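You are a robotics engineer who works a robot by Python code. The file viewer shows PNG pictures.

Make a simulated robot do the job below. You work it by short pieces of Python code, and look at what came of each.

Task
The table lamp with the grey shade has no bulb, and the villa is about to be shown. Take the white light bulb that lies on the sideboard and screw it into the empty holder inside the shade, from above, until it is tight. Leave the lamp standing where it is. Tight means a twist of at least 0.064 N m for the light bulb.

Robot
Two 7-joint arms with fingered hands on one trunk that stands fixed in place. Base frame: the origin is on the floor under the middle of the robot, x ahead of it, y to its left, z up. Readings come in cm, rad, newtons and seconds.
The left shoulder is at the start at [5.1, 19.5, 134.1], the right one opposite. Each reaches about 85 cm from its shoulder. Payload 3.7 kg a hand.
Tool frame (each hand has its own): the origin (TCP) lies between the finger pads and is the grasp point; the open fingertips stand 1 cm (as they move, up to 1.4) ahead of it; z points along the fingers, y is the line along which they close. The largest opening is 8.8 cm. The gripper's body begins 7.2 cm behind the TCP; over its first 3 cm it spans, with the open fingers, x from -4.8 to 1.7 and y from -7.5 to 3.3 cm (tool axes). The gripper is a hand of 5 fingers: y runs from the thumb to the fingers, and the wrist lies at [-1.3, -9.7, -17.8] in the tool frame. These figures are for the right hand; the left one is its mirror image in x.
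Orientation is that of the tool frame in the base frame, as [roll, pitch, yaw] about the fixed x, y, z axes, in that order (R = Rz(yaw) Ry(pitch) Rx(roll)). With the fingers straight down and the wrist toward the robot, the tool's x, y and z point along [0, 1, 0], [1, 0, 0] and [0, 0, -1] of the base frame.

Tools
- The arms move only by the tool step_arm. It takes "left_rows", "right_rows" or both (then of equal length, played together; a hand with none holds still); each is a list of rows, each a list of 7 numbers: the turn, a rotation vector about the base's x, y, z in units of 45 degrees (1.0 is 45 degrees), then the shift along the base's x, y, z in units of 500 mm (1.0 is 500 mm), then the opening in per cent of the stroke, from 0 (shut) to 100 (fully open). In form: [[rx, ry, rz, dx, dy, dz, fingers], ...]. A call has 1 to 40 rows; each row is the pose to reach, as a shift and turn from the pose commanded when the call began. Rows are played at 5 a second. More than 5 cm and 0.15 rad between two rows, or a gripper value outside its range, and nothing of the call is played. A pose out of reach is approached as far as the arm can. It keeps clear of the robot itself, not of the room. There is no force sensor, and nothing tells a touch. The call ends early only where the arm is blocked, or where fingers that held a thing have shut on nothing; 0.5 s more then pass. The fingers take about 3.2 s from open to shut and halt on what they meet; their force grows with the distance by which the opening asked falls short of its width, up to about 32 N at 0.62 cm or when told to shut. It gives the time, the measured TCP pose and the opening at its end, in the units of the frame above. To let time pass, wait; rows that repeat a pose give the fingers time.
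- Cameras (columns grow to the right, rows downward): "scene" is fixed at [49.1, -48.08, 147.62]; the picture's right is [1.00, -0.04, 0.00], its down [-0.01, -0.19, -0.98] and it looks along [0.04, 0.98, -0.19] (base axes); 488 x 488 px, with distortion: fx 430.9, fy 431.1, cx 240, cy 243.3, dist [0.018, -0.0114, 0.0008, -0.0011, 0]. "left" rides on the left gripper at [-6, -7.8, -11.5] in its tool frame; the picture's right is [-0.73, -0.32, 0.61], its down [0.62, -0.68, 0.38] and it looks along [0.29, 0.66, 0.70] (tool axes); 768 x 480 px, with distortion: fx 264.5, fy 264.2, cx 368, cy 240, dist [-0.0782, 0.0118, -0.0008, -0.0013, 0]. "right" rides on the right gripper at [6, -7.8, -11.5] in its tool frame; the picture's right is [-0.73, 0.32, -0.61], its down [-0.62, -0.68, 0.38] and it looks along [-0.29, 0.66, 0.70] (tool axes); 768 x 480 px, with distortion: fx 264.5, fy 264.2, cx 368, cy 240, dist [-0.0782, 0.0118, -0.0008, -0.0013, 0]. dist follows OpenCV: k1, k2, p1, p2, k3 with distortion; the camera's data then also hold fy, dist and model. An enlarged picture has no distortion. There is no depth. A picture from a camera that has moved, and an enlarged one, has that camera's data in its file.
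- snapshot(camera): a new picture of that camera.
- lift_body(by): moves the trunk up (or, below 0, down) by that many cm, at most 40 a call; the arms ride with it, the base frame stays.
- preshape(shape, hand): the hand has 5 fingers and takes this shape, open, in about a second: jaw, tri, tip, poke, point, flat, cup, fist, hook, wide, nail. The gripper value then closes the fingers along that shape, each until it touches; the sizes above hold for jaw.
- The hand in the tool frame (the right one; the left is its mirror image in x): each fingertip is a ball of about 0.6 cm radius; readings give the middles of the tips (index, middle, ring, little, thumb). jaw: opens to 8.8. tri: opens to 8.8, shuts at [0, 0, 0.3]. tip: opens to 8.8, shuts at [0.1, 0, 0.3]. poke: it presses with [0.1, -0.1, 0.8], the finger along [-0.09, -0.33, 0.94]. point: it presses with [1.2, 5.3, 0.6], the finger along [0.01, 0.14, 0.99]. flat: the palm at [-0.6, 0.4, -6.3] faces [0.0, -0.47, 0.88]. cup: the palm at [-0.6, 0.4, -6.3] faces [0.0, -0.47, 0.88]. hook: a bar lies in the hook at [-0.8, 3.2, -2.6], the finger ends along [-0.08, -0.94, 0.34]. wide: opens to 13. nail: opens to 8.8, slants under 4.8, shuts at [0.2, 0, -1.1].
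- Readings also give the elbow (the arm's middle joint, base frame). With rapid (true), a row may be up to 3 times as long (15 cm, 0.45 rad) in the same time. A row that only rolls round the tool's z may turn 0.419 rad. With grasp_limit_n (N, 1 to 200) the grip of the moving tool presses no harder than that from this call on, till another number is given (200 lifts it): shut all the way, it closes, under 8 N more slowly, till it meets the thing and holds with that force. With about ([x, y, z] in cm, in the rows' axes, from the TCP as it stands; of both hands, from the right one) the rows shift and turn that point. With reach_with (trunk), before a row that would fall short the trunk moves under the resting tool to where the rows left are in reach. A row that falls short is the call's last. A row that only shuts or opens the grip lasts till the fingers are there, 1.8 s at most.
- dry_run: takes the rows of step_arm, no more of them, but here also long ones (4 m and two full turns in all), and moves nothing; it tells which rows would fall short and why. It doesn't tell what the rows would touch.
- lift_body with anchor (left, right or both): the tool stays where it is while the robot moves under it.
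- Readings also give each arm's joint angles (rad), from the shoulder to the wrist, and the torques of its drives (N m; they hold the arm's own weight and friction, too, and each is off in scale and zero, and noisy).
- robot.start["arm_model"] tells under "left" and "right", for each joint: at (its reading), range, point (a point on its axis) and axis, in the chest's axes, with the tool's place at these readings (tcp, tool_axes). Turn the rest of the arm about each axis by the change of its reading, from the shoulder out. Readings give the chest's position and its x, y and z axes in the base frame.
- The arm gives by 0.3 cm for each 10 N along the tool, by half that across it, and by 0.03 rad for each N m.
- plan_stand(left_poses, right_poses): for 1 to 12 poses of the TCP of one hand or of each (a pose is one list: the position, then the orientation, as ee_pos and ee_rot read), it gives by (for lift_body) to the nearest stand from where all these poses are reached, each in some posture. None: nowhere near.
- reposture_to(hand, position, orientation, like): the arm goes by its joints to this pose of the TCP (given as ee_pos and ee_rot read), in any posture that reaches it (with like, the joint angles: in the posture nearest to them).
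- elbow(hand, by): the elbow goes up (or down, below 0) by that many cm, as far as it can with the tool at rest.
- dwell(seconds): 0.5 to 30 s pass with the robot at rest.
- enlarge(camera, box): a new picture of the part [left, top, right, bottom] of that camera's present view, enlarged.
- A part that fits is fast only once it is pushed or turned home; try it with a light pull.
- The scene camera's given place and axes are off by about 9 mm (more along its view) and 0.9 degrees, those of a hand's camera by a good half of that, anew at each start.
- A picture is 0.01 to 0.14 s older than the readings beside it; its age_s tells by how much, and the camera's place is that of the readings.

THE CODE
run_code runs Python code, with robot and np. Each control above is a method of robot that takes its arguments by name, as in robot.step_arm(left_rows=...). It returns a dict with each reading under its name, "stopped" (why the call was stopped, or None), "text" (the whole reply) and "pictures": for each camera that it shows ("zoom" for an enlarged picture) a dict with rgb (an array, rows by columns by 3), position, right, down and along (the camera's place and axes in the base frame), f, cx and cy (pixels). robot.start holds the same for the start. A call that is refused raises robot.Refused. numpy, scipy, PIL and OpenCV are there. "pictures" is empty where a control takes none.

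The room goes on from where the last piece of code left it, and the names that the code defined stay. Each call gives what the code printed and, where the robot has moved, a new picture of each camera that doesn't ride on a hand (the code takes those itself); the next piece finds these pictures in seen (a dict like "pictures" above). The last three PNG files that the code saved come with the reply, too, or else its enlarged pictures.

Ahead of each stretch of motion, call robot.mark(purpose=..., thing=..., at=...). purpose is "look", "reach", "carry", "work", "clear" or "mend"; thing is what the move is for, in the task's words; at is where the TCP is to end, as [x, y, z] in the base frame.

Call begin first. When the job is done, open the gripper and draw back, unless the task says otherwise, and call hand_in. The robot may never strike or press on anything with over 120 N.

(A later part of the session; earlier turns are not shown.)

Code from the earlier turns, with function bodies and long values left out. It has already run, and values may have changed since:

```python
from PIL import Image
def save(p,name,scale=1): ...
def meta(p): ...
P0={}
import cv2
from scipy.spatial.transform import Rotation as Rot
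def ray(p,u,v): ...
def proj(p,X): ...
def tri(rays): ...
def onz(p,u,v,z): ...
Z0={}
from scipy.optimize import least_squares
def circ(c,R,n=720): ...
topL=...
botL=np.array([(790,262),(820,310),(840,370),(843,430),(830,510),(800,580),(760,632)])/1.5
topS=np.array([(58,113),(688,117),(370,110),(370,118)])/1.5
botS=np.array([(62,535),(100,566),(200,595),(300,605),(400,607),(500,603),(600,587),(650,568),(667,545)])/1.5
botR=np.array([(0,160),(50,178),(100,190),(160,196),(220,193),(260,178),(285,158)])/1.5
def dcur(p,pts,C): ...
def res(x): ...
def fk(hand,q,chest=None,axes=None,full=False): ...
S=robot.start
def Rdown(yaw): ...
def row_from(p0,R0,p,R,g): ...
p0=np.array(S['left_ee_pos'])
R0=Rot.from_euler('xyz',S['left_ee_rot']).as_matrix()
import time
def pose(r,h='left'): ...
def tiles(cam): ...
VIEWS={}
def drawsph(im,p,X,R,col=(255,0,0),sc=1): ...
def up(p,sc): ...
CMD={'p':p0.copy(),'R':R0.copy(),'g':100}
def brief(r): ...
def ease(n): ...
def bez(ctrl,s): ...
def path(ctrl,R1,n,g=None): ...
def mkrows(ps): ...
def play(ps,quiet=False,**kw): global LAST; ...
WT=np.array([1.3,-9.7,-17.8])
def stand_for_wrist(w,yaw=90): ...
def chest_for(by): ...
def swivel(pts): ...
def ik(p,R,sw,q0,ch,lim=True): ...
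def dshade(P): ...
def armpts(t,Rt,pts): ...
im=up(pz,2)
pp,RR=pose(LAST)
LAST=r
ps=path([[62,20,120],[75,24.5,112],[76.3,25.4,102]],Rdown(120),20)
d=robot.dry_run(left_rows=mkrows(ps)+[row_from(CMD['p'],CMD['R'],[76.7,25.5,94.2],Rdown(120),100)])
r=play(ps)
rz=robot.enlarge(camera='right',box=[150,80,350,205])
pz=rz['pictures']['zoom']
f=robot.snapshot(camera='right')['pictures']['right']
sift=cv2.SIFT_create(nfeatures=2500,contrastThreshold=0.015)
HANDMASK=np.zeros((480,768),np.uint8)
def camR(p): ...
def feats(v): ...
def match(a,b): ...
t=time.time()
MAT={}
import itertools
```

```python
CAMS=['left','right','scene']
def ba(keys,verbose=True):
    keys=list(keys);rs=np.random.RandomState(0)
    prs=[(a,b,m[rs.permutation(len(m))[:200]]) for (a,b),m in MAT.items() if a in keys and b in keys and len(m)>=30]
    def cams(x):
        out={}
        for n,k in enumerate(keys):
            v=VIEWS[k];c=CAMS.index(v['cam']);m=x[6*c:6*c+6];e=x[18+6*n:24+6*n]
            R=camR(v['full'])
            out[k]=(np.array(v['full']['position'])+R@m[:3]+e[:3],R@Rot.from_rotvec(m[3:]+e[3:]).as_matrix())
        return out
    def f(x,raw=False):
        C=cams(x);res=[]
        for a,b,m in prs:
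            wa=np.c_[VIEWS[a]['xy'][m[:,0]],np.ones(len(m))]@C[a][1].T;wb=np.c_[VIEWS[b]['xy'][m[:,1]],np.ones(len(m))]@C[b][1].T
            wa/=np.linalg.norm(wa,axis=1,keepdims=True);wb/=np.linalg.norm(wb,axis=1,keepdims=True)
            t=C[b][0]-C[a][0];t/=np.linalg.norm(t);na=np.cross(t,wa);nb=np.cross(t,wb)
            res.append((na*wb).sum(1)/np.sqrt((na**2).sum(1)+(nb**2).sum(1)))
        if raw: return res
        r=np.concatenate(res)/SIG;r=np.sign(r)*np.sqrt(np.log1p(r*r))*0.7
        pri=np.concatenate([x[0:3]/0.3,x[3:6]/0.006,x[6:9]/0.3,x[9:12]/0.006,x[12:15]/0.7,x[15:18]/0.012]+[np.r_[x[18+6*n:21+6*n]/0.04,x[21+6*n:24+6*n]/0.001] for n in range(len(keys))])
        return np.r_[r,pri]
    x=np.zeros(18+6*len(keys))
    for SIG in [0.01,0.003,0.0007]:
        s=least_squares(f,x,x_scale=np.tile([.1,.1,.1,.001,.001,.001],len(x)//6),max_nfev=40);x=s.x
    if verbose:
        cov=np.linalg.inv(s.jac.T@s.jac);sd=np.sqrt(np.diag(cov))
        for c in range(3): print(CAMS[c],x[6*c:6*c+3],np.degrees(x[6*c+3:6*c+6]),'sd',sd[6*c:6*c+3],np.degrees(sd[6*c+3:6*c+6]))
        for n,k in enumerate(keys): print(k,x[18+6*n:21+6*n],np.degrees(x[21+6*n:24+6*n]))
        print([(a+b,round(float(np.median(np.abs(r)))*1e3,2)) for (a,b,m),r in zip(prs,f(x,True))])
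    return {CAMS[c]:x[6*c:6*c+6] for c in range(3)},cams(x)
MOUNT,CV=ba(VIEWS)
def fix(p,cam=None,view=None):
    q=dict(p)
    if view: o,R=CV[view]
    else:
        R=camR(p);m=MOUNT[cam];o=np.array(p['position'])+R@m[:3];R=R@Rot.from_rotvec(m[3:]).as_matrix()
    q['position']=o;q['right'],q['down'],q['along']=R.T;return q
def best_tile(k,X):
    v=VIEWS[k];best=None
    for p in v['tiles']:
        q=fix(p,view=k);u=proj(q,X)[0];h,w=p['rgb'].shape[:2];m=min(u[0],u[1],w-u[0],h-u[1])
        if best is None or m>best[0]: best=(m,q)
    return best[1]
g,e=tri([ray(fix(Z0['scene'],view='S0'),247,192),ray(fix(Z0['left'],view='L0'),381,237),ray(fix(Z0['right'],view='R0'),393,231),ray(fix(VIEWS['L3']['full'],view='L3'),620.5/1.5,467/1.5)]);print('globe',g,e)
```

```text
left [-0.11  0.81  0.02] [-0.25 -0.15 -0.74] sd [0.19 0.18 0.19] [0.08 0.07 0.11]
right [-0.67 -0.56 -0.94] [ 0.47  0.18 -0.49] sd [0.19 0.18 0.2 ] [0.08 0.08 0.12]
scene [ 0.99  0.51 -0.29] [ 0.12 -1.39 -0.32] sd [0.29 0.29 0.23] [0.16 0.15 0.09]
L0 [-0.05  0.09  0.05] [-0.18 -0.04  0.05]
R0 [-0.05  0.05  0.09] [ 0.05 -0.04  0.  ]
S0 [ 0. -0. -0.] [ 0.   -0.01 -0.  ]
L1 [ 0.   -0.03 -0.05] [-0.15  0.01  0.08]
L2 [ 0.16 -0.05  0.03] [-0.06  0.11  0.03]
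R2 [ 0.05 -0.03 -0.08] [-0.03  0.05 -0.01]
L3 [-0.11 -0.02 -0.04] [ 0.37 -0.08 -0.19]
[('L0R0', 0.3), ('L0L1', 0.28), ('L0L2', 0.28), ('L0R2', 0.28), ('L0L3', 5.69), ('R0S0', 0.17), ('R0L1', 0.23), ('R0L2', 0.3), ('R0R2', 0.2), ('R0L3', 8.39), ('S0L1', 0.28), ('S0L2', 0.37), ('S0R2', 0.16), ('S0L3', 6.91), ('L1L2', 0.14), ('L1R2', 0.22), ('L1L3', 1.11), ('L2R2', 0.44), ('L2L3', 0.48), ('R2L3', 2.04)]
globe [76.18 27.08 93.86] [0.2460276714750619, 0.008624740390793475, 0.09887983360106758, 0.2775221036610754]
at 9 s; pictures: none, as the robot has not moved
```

```python
def match(a,b,thr=0.035,ratio=0.75,useCV=False):
    A,B=VIEWS[a],VIEWS[b]
    oa,Ra=CV[a] if useCV else (np.array(A['full']['position']),camR(A['full']))
    ob,Rb=CV[b] if useCV else (np.array(B['full']['position']),camR(B['full']))
    nr=lambda v:v/np.linalg.norm(v,axis=-1,keepdims=True)
    wa=nr(np.c_[A['xy'],np.ones(len(A['xy']))]@Ra.T);wb=nr(np.c_[B['xy'],np.ones(len(B['xy']))]@Rb.T)
    t=nr(ob-oa);n=nr(np.cross(t,wa))
    Sm=A['d']@B['d'].T
    Sm[np.abs(n.astype(np.float32)@wb.T.astype(np.float32))>thr]=0
    j=Sm.argmax(1);i=np.arange(len(j));s1=Sm[i,j].copy();back=Sm.argmax(0)
    near=(wb[j].astype(np.float32)@wb.T.astype(np.float32))>np.cos(0.006)
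    Sm[near]=0;s2=Sm.max(1)
    ok=(np.sqrt(np.maximum(2-2*s1,0))<ratio*np.sqrt(np.maximum(2-2*s2,0)))&(back[j]==i)&(s1>0.9)&(s2>0.5)
    i,j=i[ok],j[ok]
    if len(i)<15: return np.zeros((0,2),int)
    E,m=cv2.findEssentialMat(A['xy'][i],B['xy'][j],np.eye(3),cv2.RANSAC,0.9999,0.002)
    m=m.ravel()>0
    return np.c_[i[m],j[m]]
for a,b in itertools.combinations(VIEWS,2):
    MAT[a,b]=match(a,b);print(a,b,len(MAT[a,b]),end='; ')
print()
MOUNT,CV=ba(VIEWS)
g,e=tri([ray(fix(Z0['scene'],view='S0'),247,192),ray(fix(Z0['left'],view='L0'),381,237),ray(fix(Z0['right'],view='R0'),393,231),ray(fix(VIEWS['L3']['full'],view='L3'),620.5/1.5,467/1.5)]);print('globe',g,e)
p=fix(Z0['tips'],'left');im=up(p,2)
for tp in S['left_fingertips']: drawsph(im,p,p0+R0@np.array(tp),0.6,sc=2)
drawsph(im,p,g,3,sc=2)
Image.fromarray(im).save('tips.png')
pz,rr=Z0['pre_s'];pz=fix(pz,'scene');im=up(pz,2);pp,RR=pose(rr)
for tp in rr['left_fingertips']: drawsph(im,pz,pp+RR@np.array(tp),0.6,sc=2)
drawsph(im,pz,g,3,sc=2)
pz,rr=Z0['hand1'];pz=fix(pz,'scene');im2=up(pz,2);pp,RR=pose(rr)
for tp in rr['left_fingertips']: drawsph(im2,pz,pp+RR@np.array(tp),0.6,sc=2)
drawsph(im2,pz,pp+RR@WT,3.6,sc=2)
Image.fromarray(np.hstack([im,im2])).save('s.png')
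```

```text
L0 R0 281; L0 S0 18; L0 L1 260; L0 L2 174; L0 R2 178; L0 L3 20; R0 S0 126; R0 L1 214; R0 L2 106; R0 R2 1352; R0 L3 20; S0 L1 77; S0 L2 85; S0 R2 68; S0 L3 31; L1 L2 596; L1 R2 186; L1 L3 46; L2 R2 109; L2 L3 55; R2 L3 27; 
left [0.17 0.14 0.01] [-0.52 -0.32 -0.02] sd [0.19 0.19 0.19] [0.09 0.08 0.12]
right [-0.25 -0.15 -0.43] [ 0.42 -0.16  0.08] sd [0.19 0.19 0.2 ] [0.09 0.08 0.12]
scene [ 0.48  0.21 -0.21] [ 0.03 -1.02 -0.26] sd [0.29 0.28 0.24] [0.15 0.14 0.09]
L0 [-0.01 -0.01  0.01] [-0.03 -0.01 -0.03]
R0 [-0.07  0.02  0.05] [ 0.04 -0.02  0.  ]
S0 [ 0. -0. -0.] [ 0.   -0.01 -0.  ]
L1 [-0.02 -0.   -0.07] [-0.02 -0.03  0.02]
L2 [0.05 0.04 0.08] [ 0.06  0.04 -0.03]
R2 [ 0.06 -0.02 -0.05] [-0.03  0.01  0.  ]
L3 [-0.02 -0.02 -0.02] [-0.03 -0.    0.05]
[('L0R0', 0.24), ('L0L1', 0.23), ('L0L2', 0.27), ('L0R2', 0.29), ('R0S0', 0.1), ('R0L1', 0.19), ('R0L2', 0.31), ('R0R2', 0.16), ('S0L1', 0.09), ('S0L2', 0.08), ('S0R2', 0.09), ('S0L3', 0.3), ('L1L2', 0.16), ('L1R2', 0.19), ('L1L3', 0.33), ('L2R2', 0.38), ('L2L3', 0.3)]
globe [76.29 26.84 93.97] [0.17555069607635485, 0.08850267518644171, 0.0915093226950317, 0.09148713990705737]
at 9 s; pictures: tips.png, s.png
```

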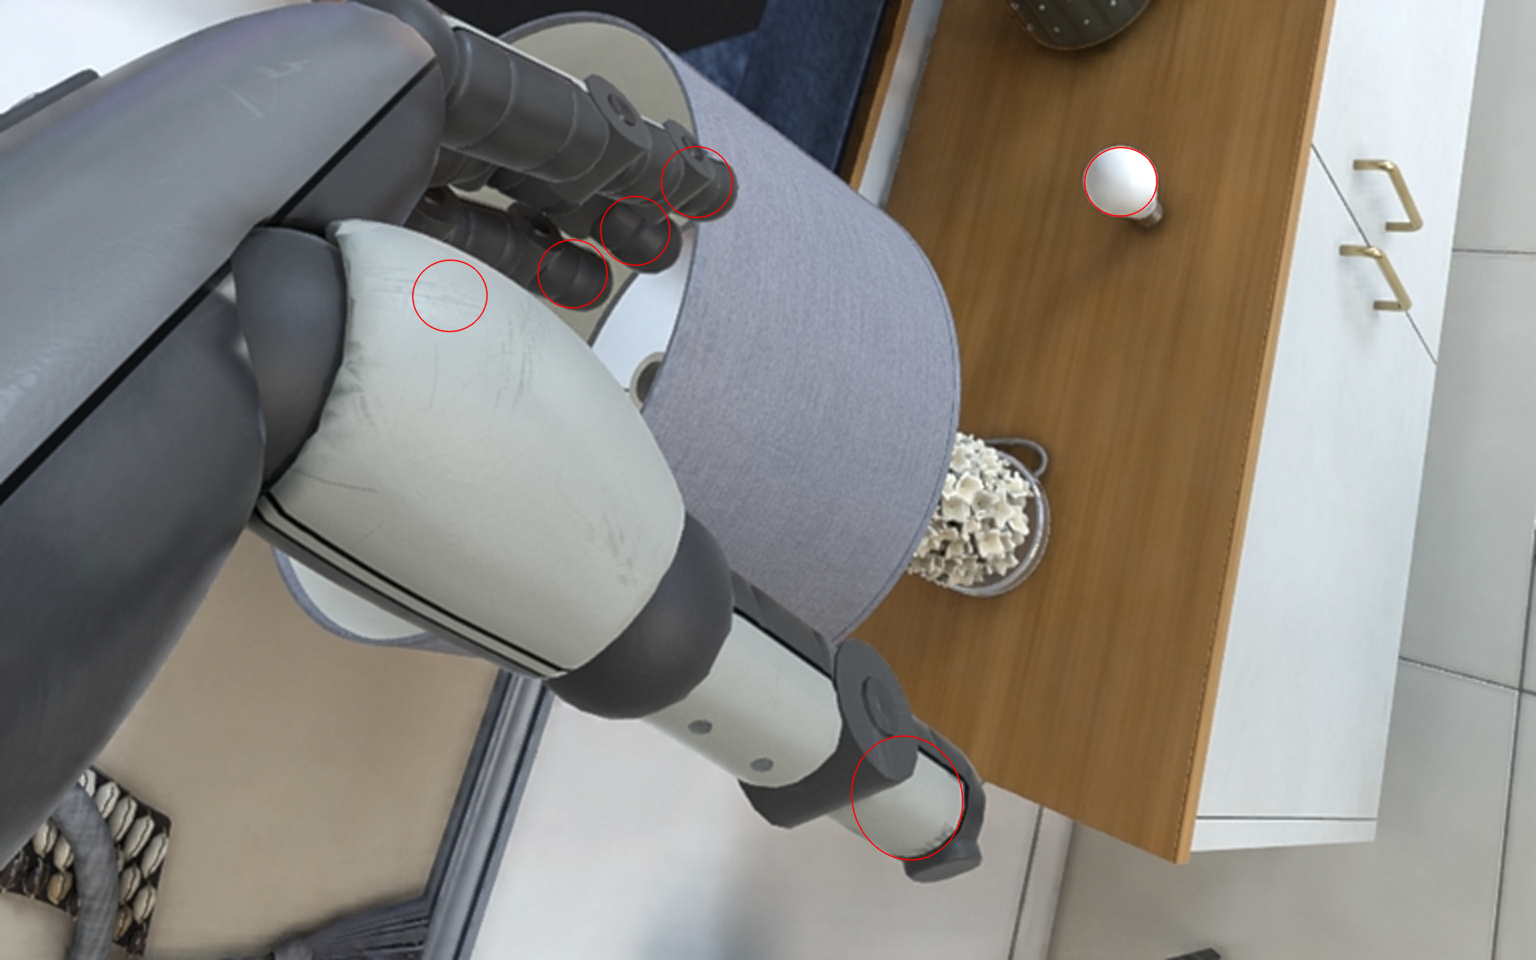

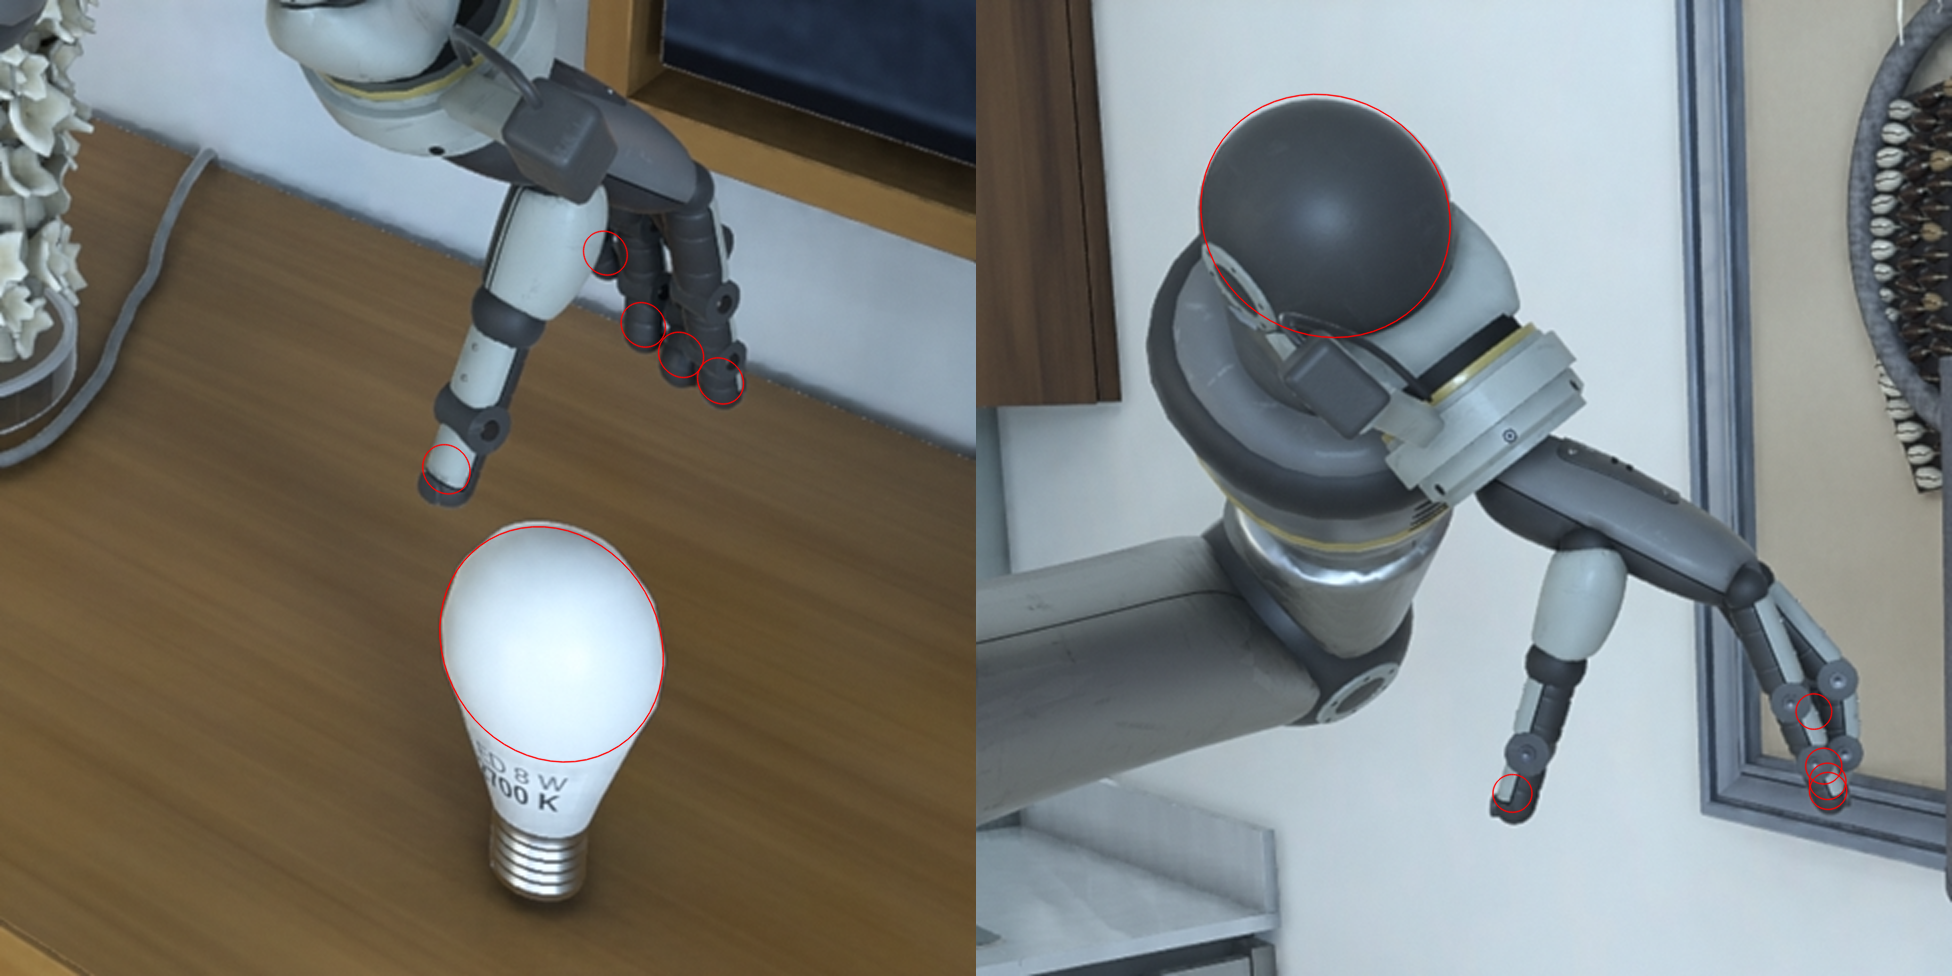

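```python
GZ=np.array([0,-0.04,0.12])
_fix=fix
def fix(p,cam=None,view=None):
    q=_fix(p,cam,view);q['position']=q['position']+GZ;return q
pl=fix(Z0['left170'],view='L0');ps_=fix(Z0['scene140'],view='S0');pr=fix(P0['right'],view='R0')
def res(x):
    T=circ([x[0],x[1],x[2]],x[4],6000);B=circ([x[0],x[1],x[3]],x[5],6000)
    return np.concatenate([dcur(pl,topL,T),dcur(pl,botL,B),dcur(ps_,topS,T),dcur(ps_,botS,B),dcur(pr,botR,B)])
s=least_squares(res,[62,55,146.3,123,17,17],diff_step=1e-3);print(s.x,np.round(s.fun,2));SH=s.x
ph=fix(Z0['hold'],view='L0');o,d=ray(ph,573/1.5,361/1.5)
for z in [129.5,130,130.5,131]: print(z,o+d*(z-o[2])/d[2])
rz=robot.enlarge(camera='scene',box=[150,215,370,435]);pz=fix(rz['pictures']['zoom'],'scene');im=up(pz,2)
chL=(np.array(LAST['chest position']),np.array(LAST['chest axes']))
t,Rt,pts=fk('left',LAST['left_joint angles'],*chL,True);print(t,pts)
pp,RR=pose(LAST);w=pp+RR@WT;ax=pts[4]-pts[5];ax/=np.linalg.norm(ax)
PROF=[(0,3.6),(7,3.4),(7.2,5.4),(8.5,6.0),(10,5.7),(14,5.4),(17,4.8),(19,3.9),(28,3.9)]
def rings(w,ax,n=48):
    a=np.cross(ax,[0,0,1.]);a/=np.linalg.norm(a);b=np.cross(ax,a);tt=np.linspace(0,2*np.pi,n)
    return [w+ax*s+r*(np.outer(np.cos(tt),a)+np.outer(np.sin(tt),b)) for s,r in PROF]
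for c in rings(w,ax): cv2.polylines(im,[np.round(proj(pz,c)*2+0.5).astype(np.int32)],True,(255,0,0),1)
Image.fromarray(im).save('arm.png')
```

```text
[ 61.2   55.37 146.28 122.96  17.13  17.18] [0.06 0.05 0.08 0.22 0.02 0.11 0.13 0.16 0.2  0.25 0.19 0.13 0.27 0.15 0.11 0.05 0.05 0.2  0.26 0.07 0.03 0.07 0.04 0.04 0.04 0.01 0.13 0.03 0.03 0.01 0.03
 0.04 0.05 0.06 0.04 0.16 0.32 0.12 0.14 0.04]
129.5 [ 62.45  56.26 129.5 ]
130 [ 62.01  55.93 130.  ]
130.5 [ 61.57  55.6  130.5 ]
131 [ 61.14  55.27 131.  ]
[ 76.29  25.41 101.93] [[  9.59  12.5  123.73]
 [  9.59  19.5  123.73]
 [ 17.93  24.61 121.78]
 [ 39.05  34.11 117.82]
 [ 49.08  31.86 117.88]
 [ 67.27  21.76 119.73]
 [ 70.14  23.39 115.33]]
at 9 s; pictures: arm.png
```

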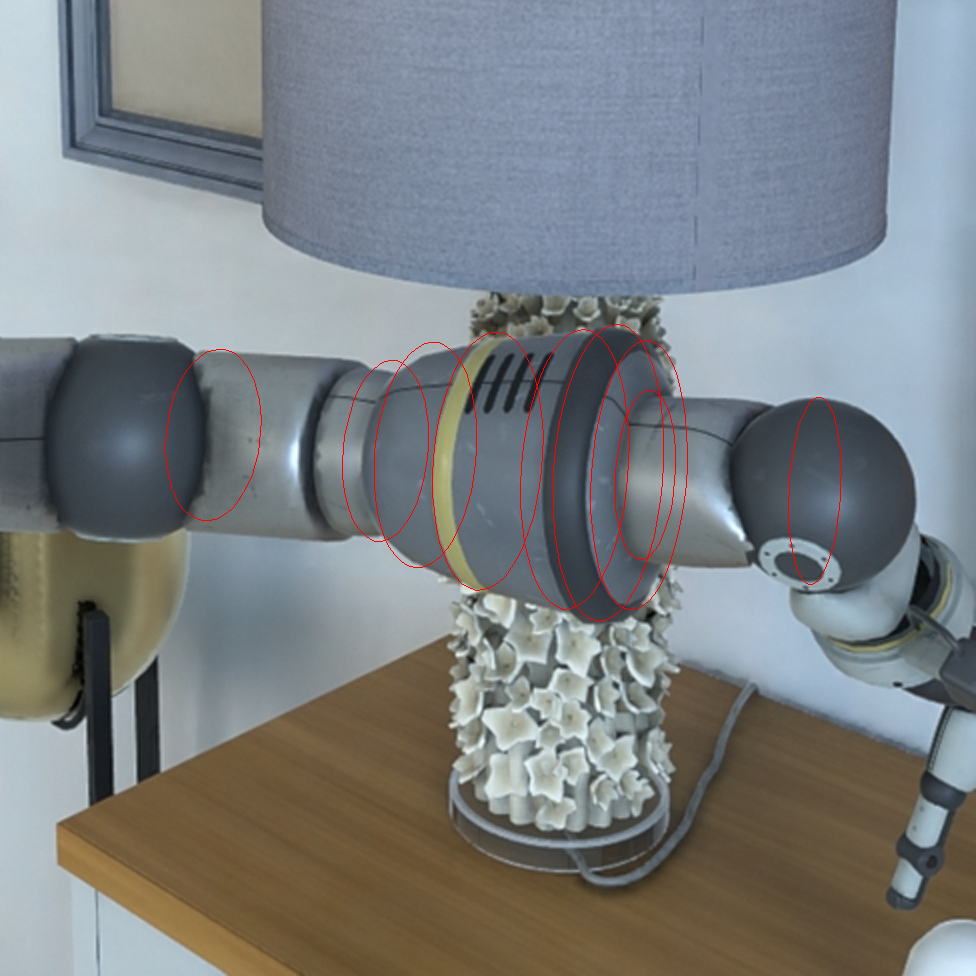

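```python
HC=np.array([61.2,55.35]);RIMZ=146.3
RIM=circ([*HC,RIMZ],17.15,720)
PS,PR=np.array(PROF).T
def clr_fore(w,ax):
    v=RIM-w;s=v@ax;r=np.linalg.norm(v-np.outer(s,ax),axis=1)
    ss=np.linspace(0,28,113);rr=np.interp(ss,PS,PR)
    dd=np.hypot(s[:,None]-ss,r[:,None]-rr).min(1);inside=(r<np.interp(s,PS,PR))&(s>0)
    return np.where(inside,-dd,dd).min()
def Rt_(yaw,tilt): return Rdown(yaw)@Rot.from_euler('x',np.radians(tilt)).as_matrix()
chT=(np.array([3.13,0.1,140.0]),np.array([[1,0,-0.004],[0,1,0],[0.004,0,1]]))
for tilt in [0,5,8,11,14]:
    print('tilt',tilt,Rt_(90,tilt)@WT)
    for sw in [55,70,90]:
        out=[]
        for yaw in [80,90,100,110,128,145,155,165,175]:
            R=Rt_(yaw,tilt);p=np.array([*HC,136.3])-R@[0.35,0,0.3]
            q,e=ik(p,R,np.radians(sw),[2.2,0.9,-2.2,0.9,1.6,-1.1,0.6],chT)
            t,Rt,pts=fk('left',q,*chT,True);ax=pts[4]-pts[5];ax/=np.linalg.norm(ax)
            out.append('%d:%.1f/%.1f'%(yaw,clr_fore(pts[5],ax),np.linalg.norm(p+R@WT-pts[1])))
        print('  sw',sw,' '.join(out))
```

```text
tilt 0 [-9.7  1.3 17.8]
  sw 55 80:1.8/62.1 90:2.0/60.9 100:2.3/59.8 110:2.4/59.1 128:2.5/58.6 145:2.5/59.0 155:2.6/59.7 165:2.5/60.7 175:2.3/62.0
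  sw 70 80:1.3/62.1 90:1.5/60.9 100:1.7/59.8 110:1.8/59.1 128:1.8/58.6 145:1.8/59.0 155:1.8/59.7 165:1.7/60.7 175:1.4/62.0
  sw 90 80:0.4/62.1 90:0.4/60.9 100:0.4/59.8 110:0.4/59.1 128:0.4/58.6 145:0.3/59.0 155:0.2/59.7 165:-0.1/60.7 175:-0.2/62.0
tilt 5 [-8.11  1.3  18.58]
  sw 55 80:2.4/63.3 90:2.7/62.3 100:2.8/61.4 110:2.8/60.8 128:3.0/60.3 145:3.2/60.6 155:3.2/61.2 165:3.0/62.0 175:2.6/63.0
  sw 70 80:1.8/63.3 90:2.1/62.3 100:2.2/61.4 110:2.3/60.8 128:2.4/60.3 145:2.4/60.6 155:2.2/61.2 165:2.1/62.0 175:1.7/63.0
  sw 90 80:0.7/63.3 90:0.9/62.3 100:0.9/61.4 110:0.9/60.8 128:0.9/60.3 145:0.7/60.6 155:0.6/61.2 165:0.5/62.0 175:0.4/63.0
tilt 8 [-7.13  1.3  18.98]
  sw 55 80:2.1/64.1 90:2.8/63.2 100:3.1/62.4 110:3.2/61.8 128:3.4/61.4 145:3.4/61.6 155:3.3/62.1 165:3.0/62.7 175:2.5/63.6
  sw 70 80:1.6/64.1 90:2.1/63.2 100:2.3/62.4 110:2.5/61.8 128:2.6/61.4 145:2.5/61.6 155:2.4/62.1 165:2.1/62.7 175:1.7/63.6
  sw 90 80:0.8/64.1 90:1.0/63.2 100:1.1/62.4 110:1.1/61.8 128:1.1/61.4 145:0.9/61.6 155:0.8/62.1 165:0.7/62.7 175:0.7/63.6
tilt 11 [-6.13  1.3  19.32]
  sw 55 80:1.7/64.8 90:2.4/64.0 100:3.0/63.4 110:3.2/62.9 128:3.4/62.4 145:3.4/62.6 155:3.2/63.0 165:2.8/63.5 175:1.9/64.2
  sw 70 80:1.7/64.8 90:1.9/64.0 100:2.3/63.4 110:2.4/62.9 128:2.6/62.4 145:2.5/62.6 155:2.3/63.0 165:2.1/63.5 175:1.5/64.2
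  sw 90 80:0.7/64.8 90:1.0/64.0 100:1.1/63.4 110:1.2/62.9 128:1.2/62.4 145:1.1/62.6 155:1.0/63.0 165:0.9/63.5 175:0.9/64.2
tilt 14 [-5.11  1.3  19.62]
  sw 55 80:1.8/65.6 90:1.9/64.9 100:2.0/64.4 110:2.7/63.9 128:3.1/63.5 145:3.0/63.6 155:2.7/63.9 165:1.8/64.3 175:1.7/64.8
  sw 70 80:1.8/65.6 90:1.5/64.9 100:1.5/64.4 110:2.1/63.9 128:2.4/63.5 145:2.3/63.6 155:2.1/63.9 165:1.3/64.3 175:0.9/64.8
  sw 90 80:0.8/65.6 90:0.9/64.9 100:0.9/64.4 110:1.2/63.9 128:1.2/63.5 145:1.2/63.6 155:1.2/63.9 165:0.7/64.3 175:0.2/64.8
at 9 s; pictures: none, as the robot has not moved
```

```python
rz=robot.enlarge(camera='left',box=[368,262,468,362]);Z0['pre_l']=rz['pictures']['zoom'];pzl=fix(Z0['pre_l'],view='L3')
ps_=fix(Z0['scene'],view='S0')
G=g+GZ;print(G)
n=np.r_[(G-ps_['position'])[:2],0];n/=np.linalg.norm(n);sd=np.array([n[1],-n[0],0])
for u,v in [(149,178),(345,213),(165,130),(336,165),(150,215),(338,252),(195,345),(277,360),(192,385),(274,400)]:
    o,d=ray(ps_,u,v);X=o+d*((G-o)@n)/(d@n);print(u,v,round((X-G)@sd,2),round(X[2],2))
BP=[(-7.6,0.8),(-7.15,1.3),(-5.4,1.33),(-5.3,1.45),(-3.5,2.05),(-1.3,2.8),(0.15,3.0),(1.6,2.65),(2.7,1.6)]
def drawbulb(p,C,axis=(0,0,1),sc=2,prof=None,im=None,col=(255,0,0)):
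    im=up(p,sc) if im is None else im
    axis=np.array(axis,float);a=np.cross(axis,[1,0,0]);a/=np.linalg.norm(a);b=np.cross(axis,a);tt=np.linspace(0,2*np.pi,60)
    for h,r in (prof or BP):
        q=proj(p,C+axis*h+r*(np.outer(np.cos(tt),a)+np.outer(np.sin(tt),b)))
        cv2.polylines(im,[np.round(((q+0.5)*sc-0.5)*16).astype(np.int32)],True,col,1,cv2.LINE_AA,4)
    return im
Image.fromarray(drawbulb(ps_,G)).save('s.png');Image.fromarray(drawbulb(pzl,G)).save('l.png')
ims=[]
for k in ['L1','L2','R2']:
    p=best_tile(k,G);u=proj(p,G-[0,0,2.5])[0];im=drawbulb(p,G,sc=4);x,y=(u*4).astype(int);im=np.pad(im,((300,300),(300,300),(0,0)));ims.append(im[y+40:y+560,x+40:x+560])
Image.fromarray(np.hstack(ims)).save('r.png')
```

```text
[76.29 26.8  94.09]
149 178 -2.94 94.1
345 213 3.07 94.2
165 130 -2.53 95.91
336 165 2.7 95.81
150 215 -2.85 92.79
338 252 2.95 92.79
195 345 -1.21 88.43
277 360 1.34 88.52
192 385 -1.23 86.96
274 400 1.33 87.05
at 9 s; pictures: s.png, l.png, r.png
```

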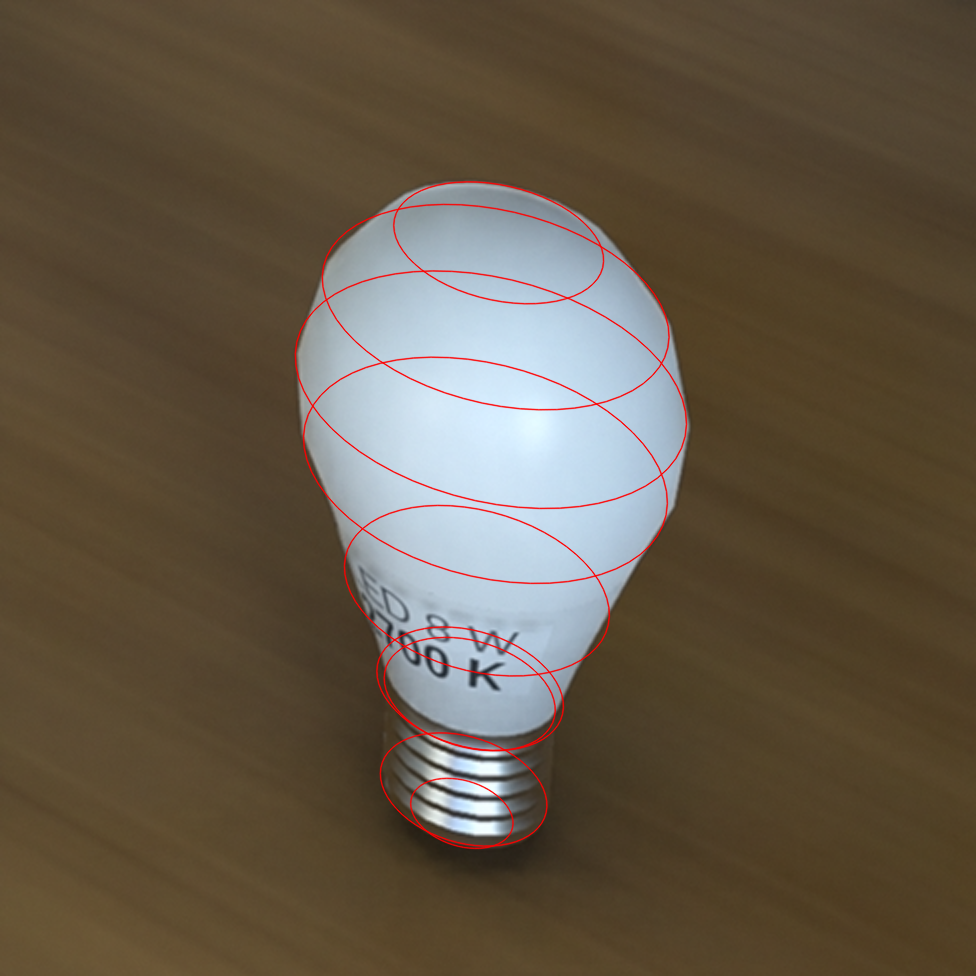

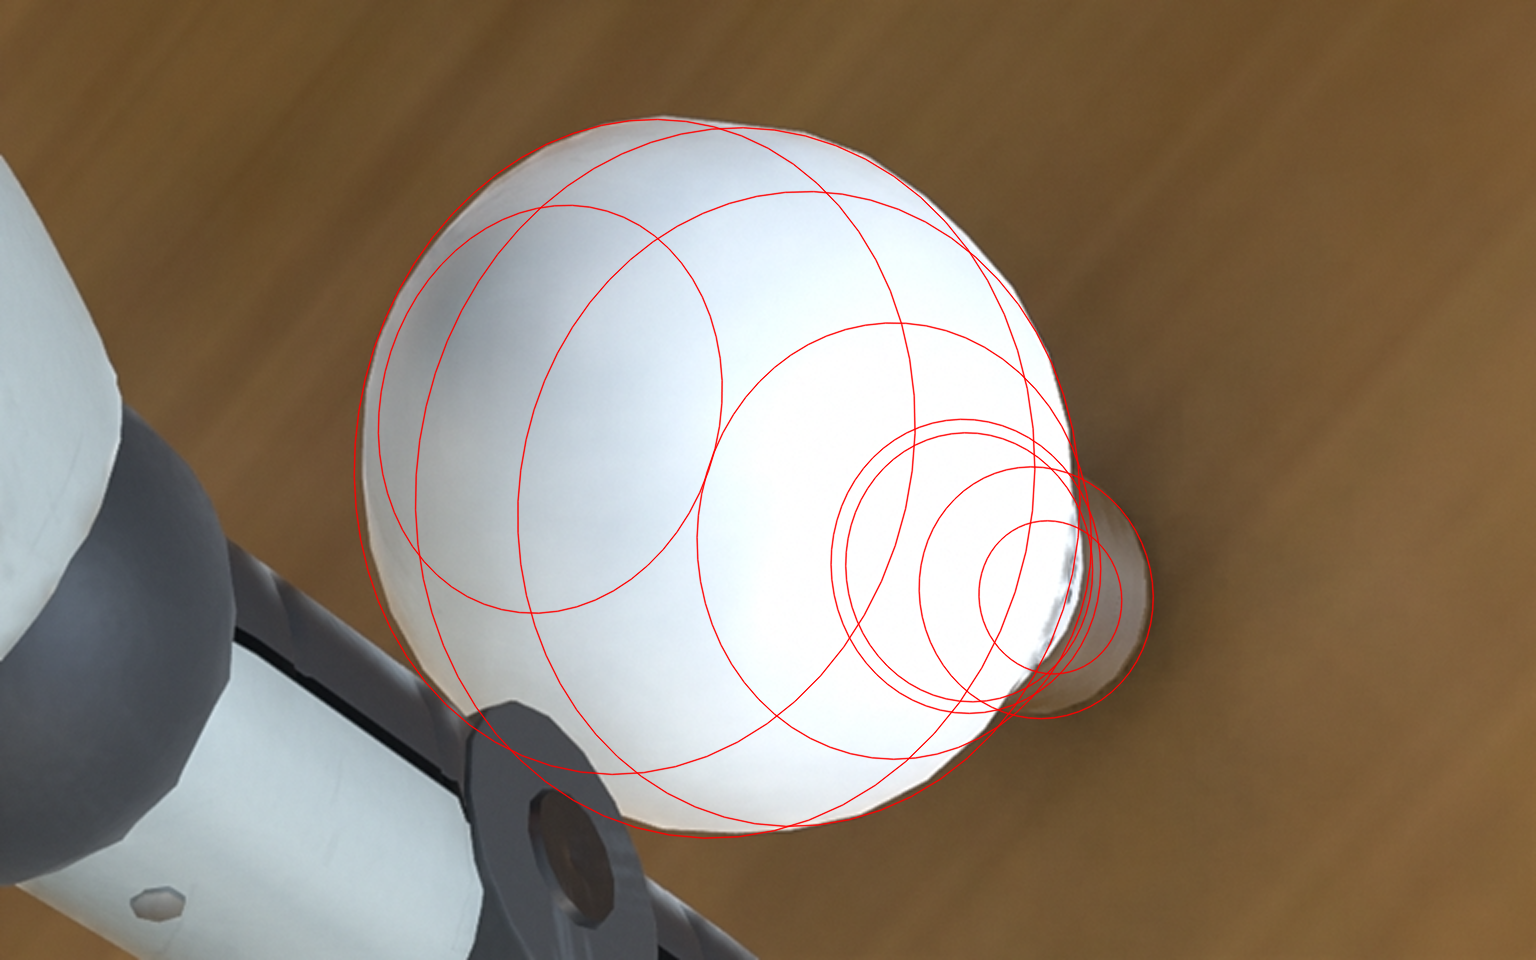

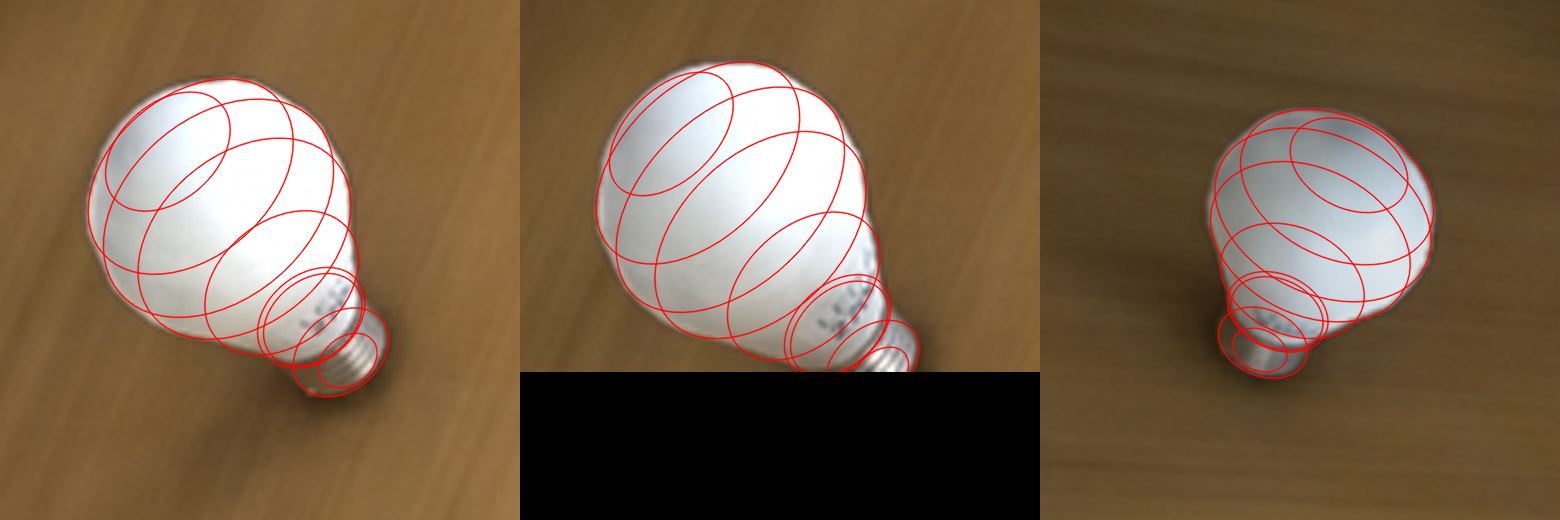

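```python
G=np.array([76.33,26.8,94.15])
BP=[(-7.2,1.28),(-5.4,1.3),(-3.55,1.95),(-1.35,2.85),(0.0,3.0),(1.65,2.62),(2.7,1.6)]
tg=G-Rdown(120)@[0.3,0,0.25]
off=CMD['p']-pose(LAST)[0];print(tg,off)
robot.mark(purpose='reach',thing='white light bulb',at=tg.tolist())
tc=tg+off*0.7
r=play(path([tc+[0,0,5],tc],Rdown(120),7,g=82))
def look(tag,box=(318,215,478,375)):
    rz=robot.enlarge(camera='left',box=list(box));Z0[tag]=(rz['pictures']['zoom'],LAST);return fix(Z0[tag][0],'left')
pzl=look('g0');im=drawbulb(pzl,G);pp,RR=pose(LAST)
for tp in LAST['left_fingertips']: drawsph(im,pzl,pp+RR@np.array(tp),0.6,sc=2,col=(0,255,0))
Image.fromarray(im).save('l.png')
rz=robot.enlarge(camera='scene',box=[320,388,420,488]);pz=fix(rz['pictures']['zoom'],'scene');save(pz,'s.png',2)
print('bulb in tool',RR.T@(G-pp),[round(np.linalg.norm(pp+RR@np.array(tp)-G)-3.6,2) for tp in LAST['left_fingertips']])
```

```text
[76.48 26.54 94.4 ] [0.09 0.05 0.06]
  stopped None
  time_s 11.1
  left_ee_pos [76.56, 26.74, 94.27]
  left_ee_rot [-3.14, 0.003, 2.091]
  left_gripper_width 7.4
  left_fingertips [[-0.55, 4.0, 0.38], [0.88, 4.07, 0.39], [2.33, 4.29, -0.02], [3.62, 4.32, -1.28], [-0.04, -4.14, 0.26]]
  left_joint angles [1.391, 0.51, -1.276, 0.977, 0.702, -1.166, 1.087]
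  left_joint torques [22.53, 1.26, 5.44, 1.35, -0.33, 0.44, 0.07]
  left_elbow [38.8, 33.15, 114.85]
  right_ee_pos [36.23, 4.96, 145.79]
  chest position [7.57, -0.07, 124.03]
  trunk travel left (down, up) [-25.7, 15.9]
bulb in tool [ 0.17 -0.17  0.12] [np.float64(0.64), np.float64(0.71), np.float64(1.36), np.float64(2.23), np.float64(0.38)]
at 11 s; pictures: scene, l.png, s.png
```

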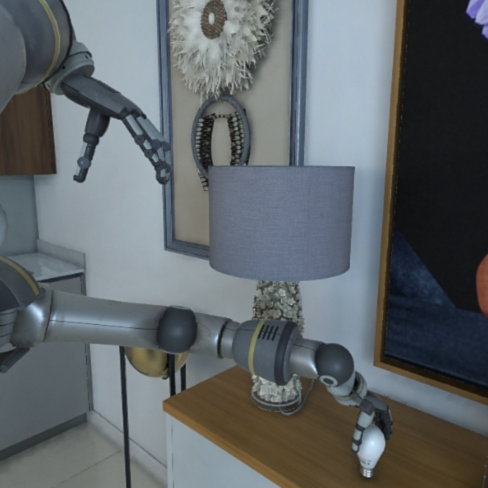

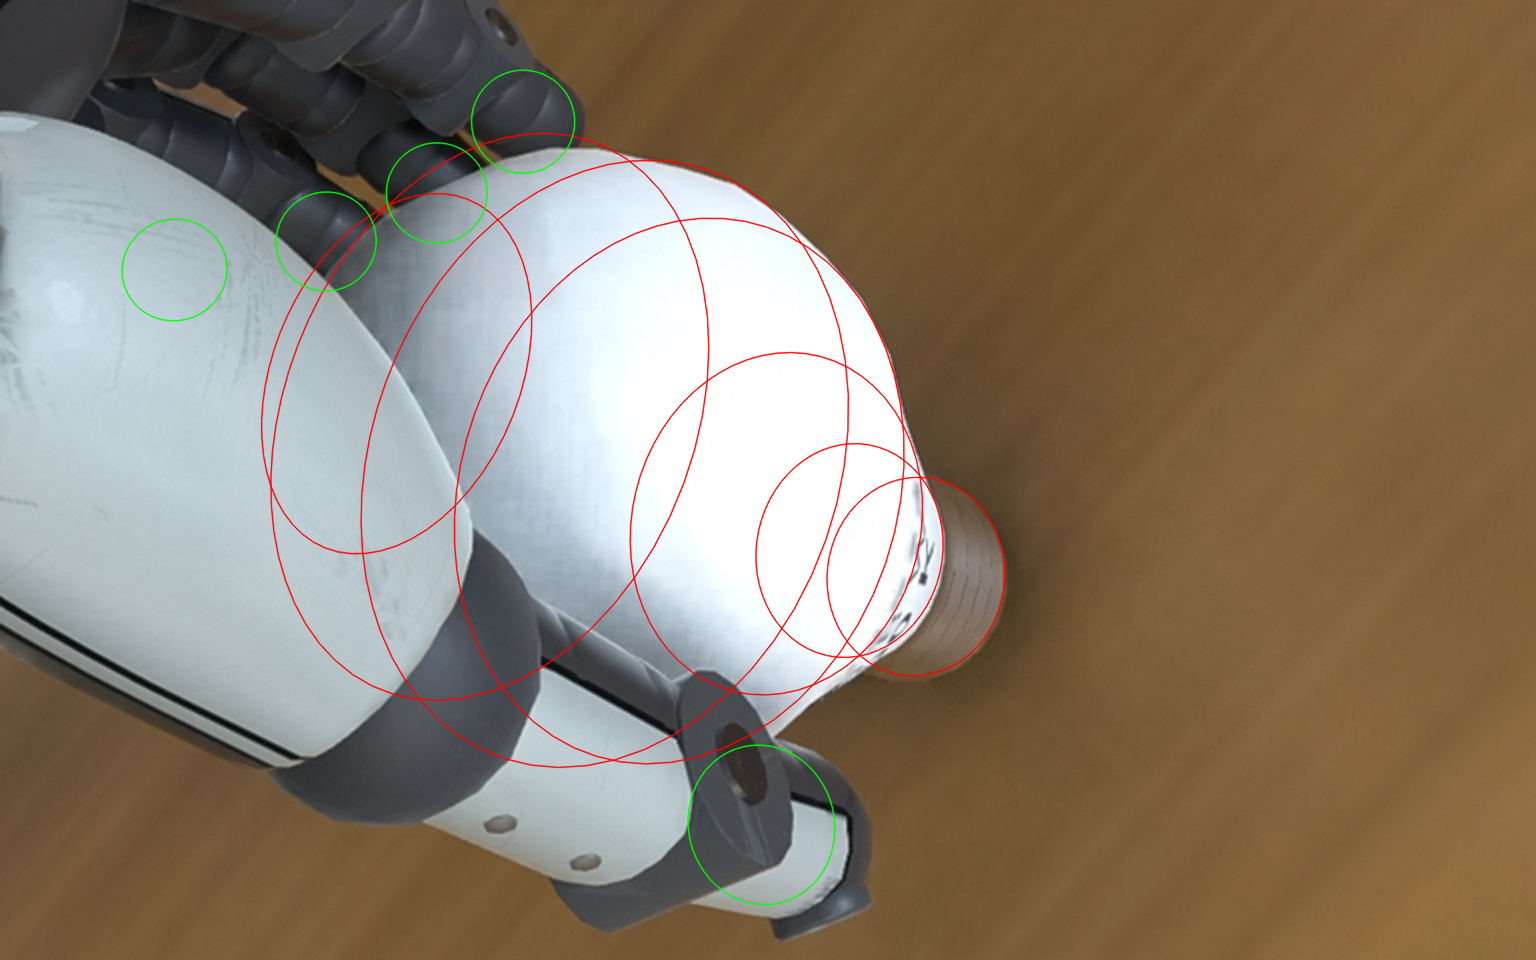

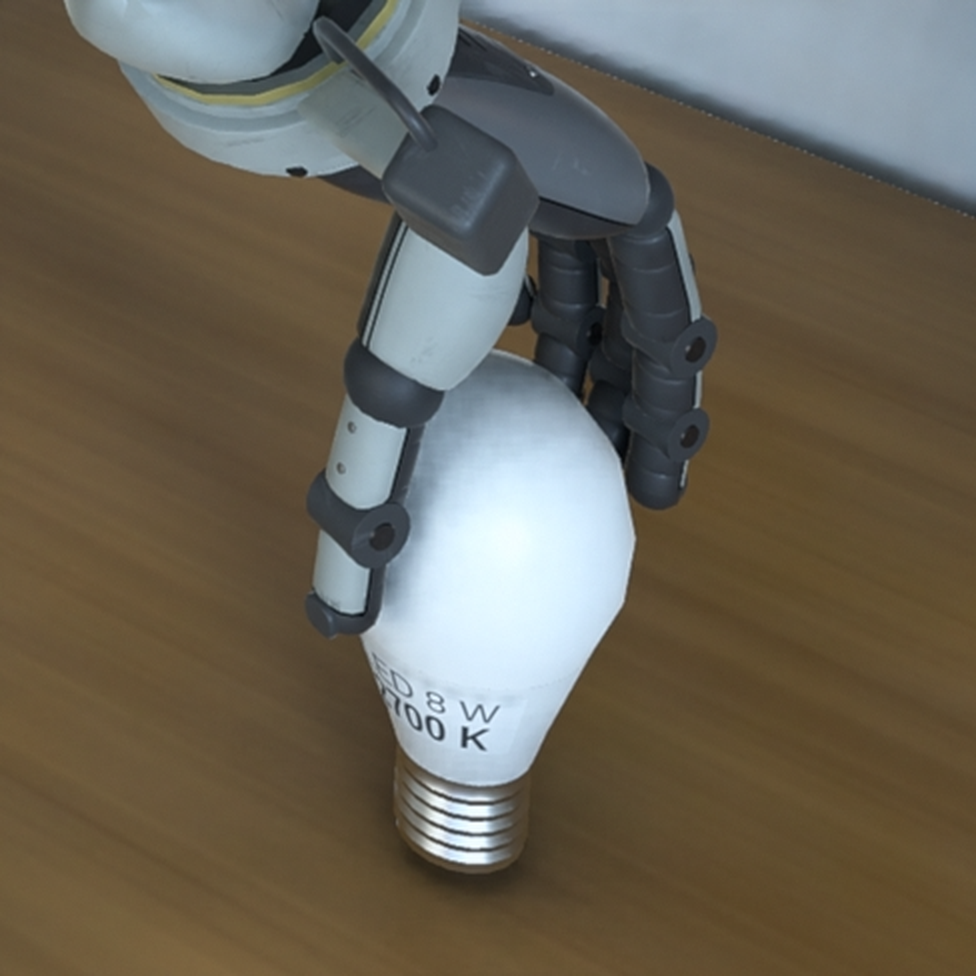

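```python
tc=CMD['p']+Rdown(120)@[-0.1,-0.2,-0.05]
r=play([(tc,Rdown(120),80),(tc,Rdown(120),0),(tc,Rdown(120),0)],grasp_limit_n=7)
pzl=look('g1');im=drawbulb(pzl,G);pp,RR=pose(LAST)
for tp in LAST['left_fingertips']: drawsph(im,pzl,pp+RR@np.array(tp),0.6,sc=2,col=(0,255,0))
Image.fromarray(im).save('l.png')
rz=robot.enlarge(camera='scene',box=[320,388,420,488]);pz=fix(rz['pictures']['zoom'],'scene');Image.fromarray(drawbulb(pz,G)).save('s.png')
print('bulb in tool',RR.T@(G-pp),[round(np.linalg.norm(pp+RR@np.array(tp)-G)-3.6,2) for tp in LAST['left_fingertips']])
print(r['text'])
```

```text
stopped None
  time_s 13.3
  left_ee_pos [76.43, 26.37, 94.33]
  left_ee_rot [-3.14, 0.003, 2.091]
  left_gripper_width 5.35
  left_fingertips [[-0.47, 2.97, 0.38], [0.94, 3.15, 0.24], [2.29, 2.71, 0.0], [3.57, 2.67, -0.97], [0.07, -3.52, 0.29]]
  left_joint angles [1.391, 0.511, -1.274, 0.99, 0.7, -1.175, 1.094]
  left_joint torques [22.72, 1.12, 5.47, 1.12, -0.35, 0.47, 0.05]
  left_elbow [38.37, 33.35, 114.84]
  right_ee_pos [36.19, 4.96, 145.82]
  chest position [7.55, -0.07, 124.03]
  trunk travel left (down, up) [-25.7, 15.9]
bulb in tool [0.42 0.13 0.18] [np.float64(-0.61), np.float64(-0.53), np.float64(-0.41), np.float64(0.61), np.float64(0.07)]
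time_s: 13.3
left_ee_pos: [76.43, 26.37, 94.33]
left_ee_rot: [-3.14, 0.003, 2.091]
left_gripper_width: 5.35
left_shape: jaw
left_fingertips: [[-0.47, 2.97, 0.38], [0.94, 3.15, 0.24], [2.29, 2.71, 0.0], [3.57, 2.67, -0.97], [0.07, -3.52, 0.29]]
left_joint angles: [1.391, 0.511, -1.274, 0.99, 0.7, -1.175, 1.094]
left_joint torques: [22.72, 1.12, 5.47, 1.12, -0.35, 0.47, 0.05]
left_elbow: [38.37, 33.35, 114.84]
right_ee_pos: [36.19, 4.96, 145.82]
right_ee_rot: [-3.139, -0.002, 1.568]
right_gripper_width: 8.74
right_shape: jaw
right_fingertips: [[0.47, 4.88, 0.18], [-0.92, 5.04, 0.25], [-2.27, 4.99, 0.05], [-3.59, 4.82, -1.57], [0.09, -5.01, 0.09]]
right_joint angles: [2.566, 0.201, -1.155, 1.593, -1.342, 2.012, -1.653]
right_joint torques: [9.89, 2.56, 4.45, -3.58, -0.44, -0.06, 0.03]
right_elbow: [30.3, -23.48, 149.2]
left joints allow a turn about the tool's z of: [1.222, -0.698]
trunk travel left (down, up): [-25.7, 15.9]
chest position: [7.55, -0.07, 124.03]
chest axes: [[0.9887, 0.0, -0.15], [0.0, 1.0, 0.0], [0.15, 0.0, 0.9887]]
at 13 s; pictures: scene, l.png, s.png
```

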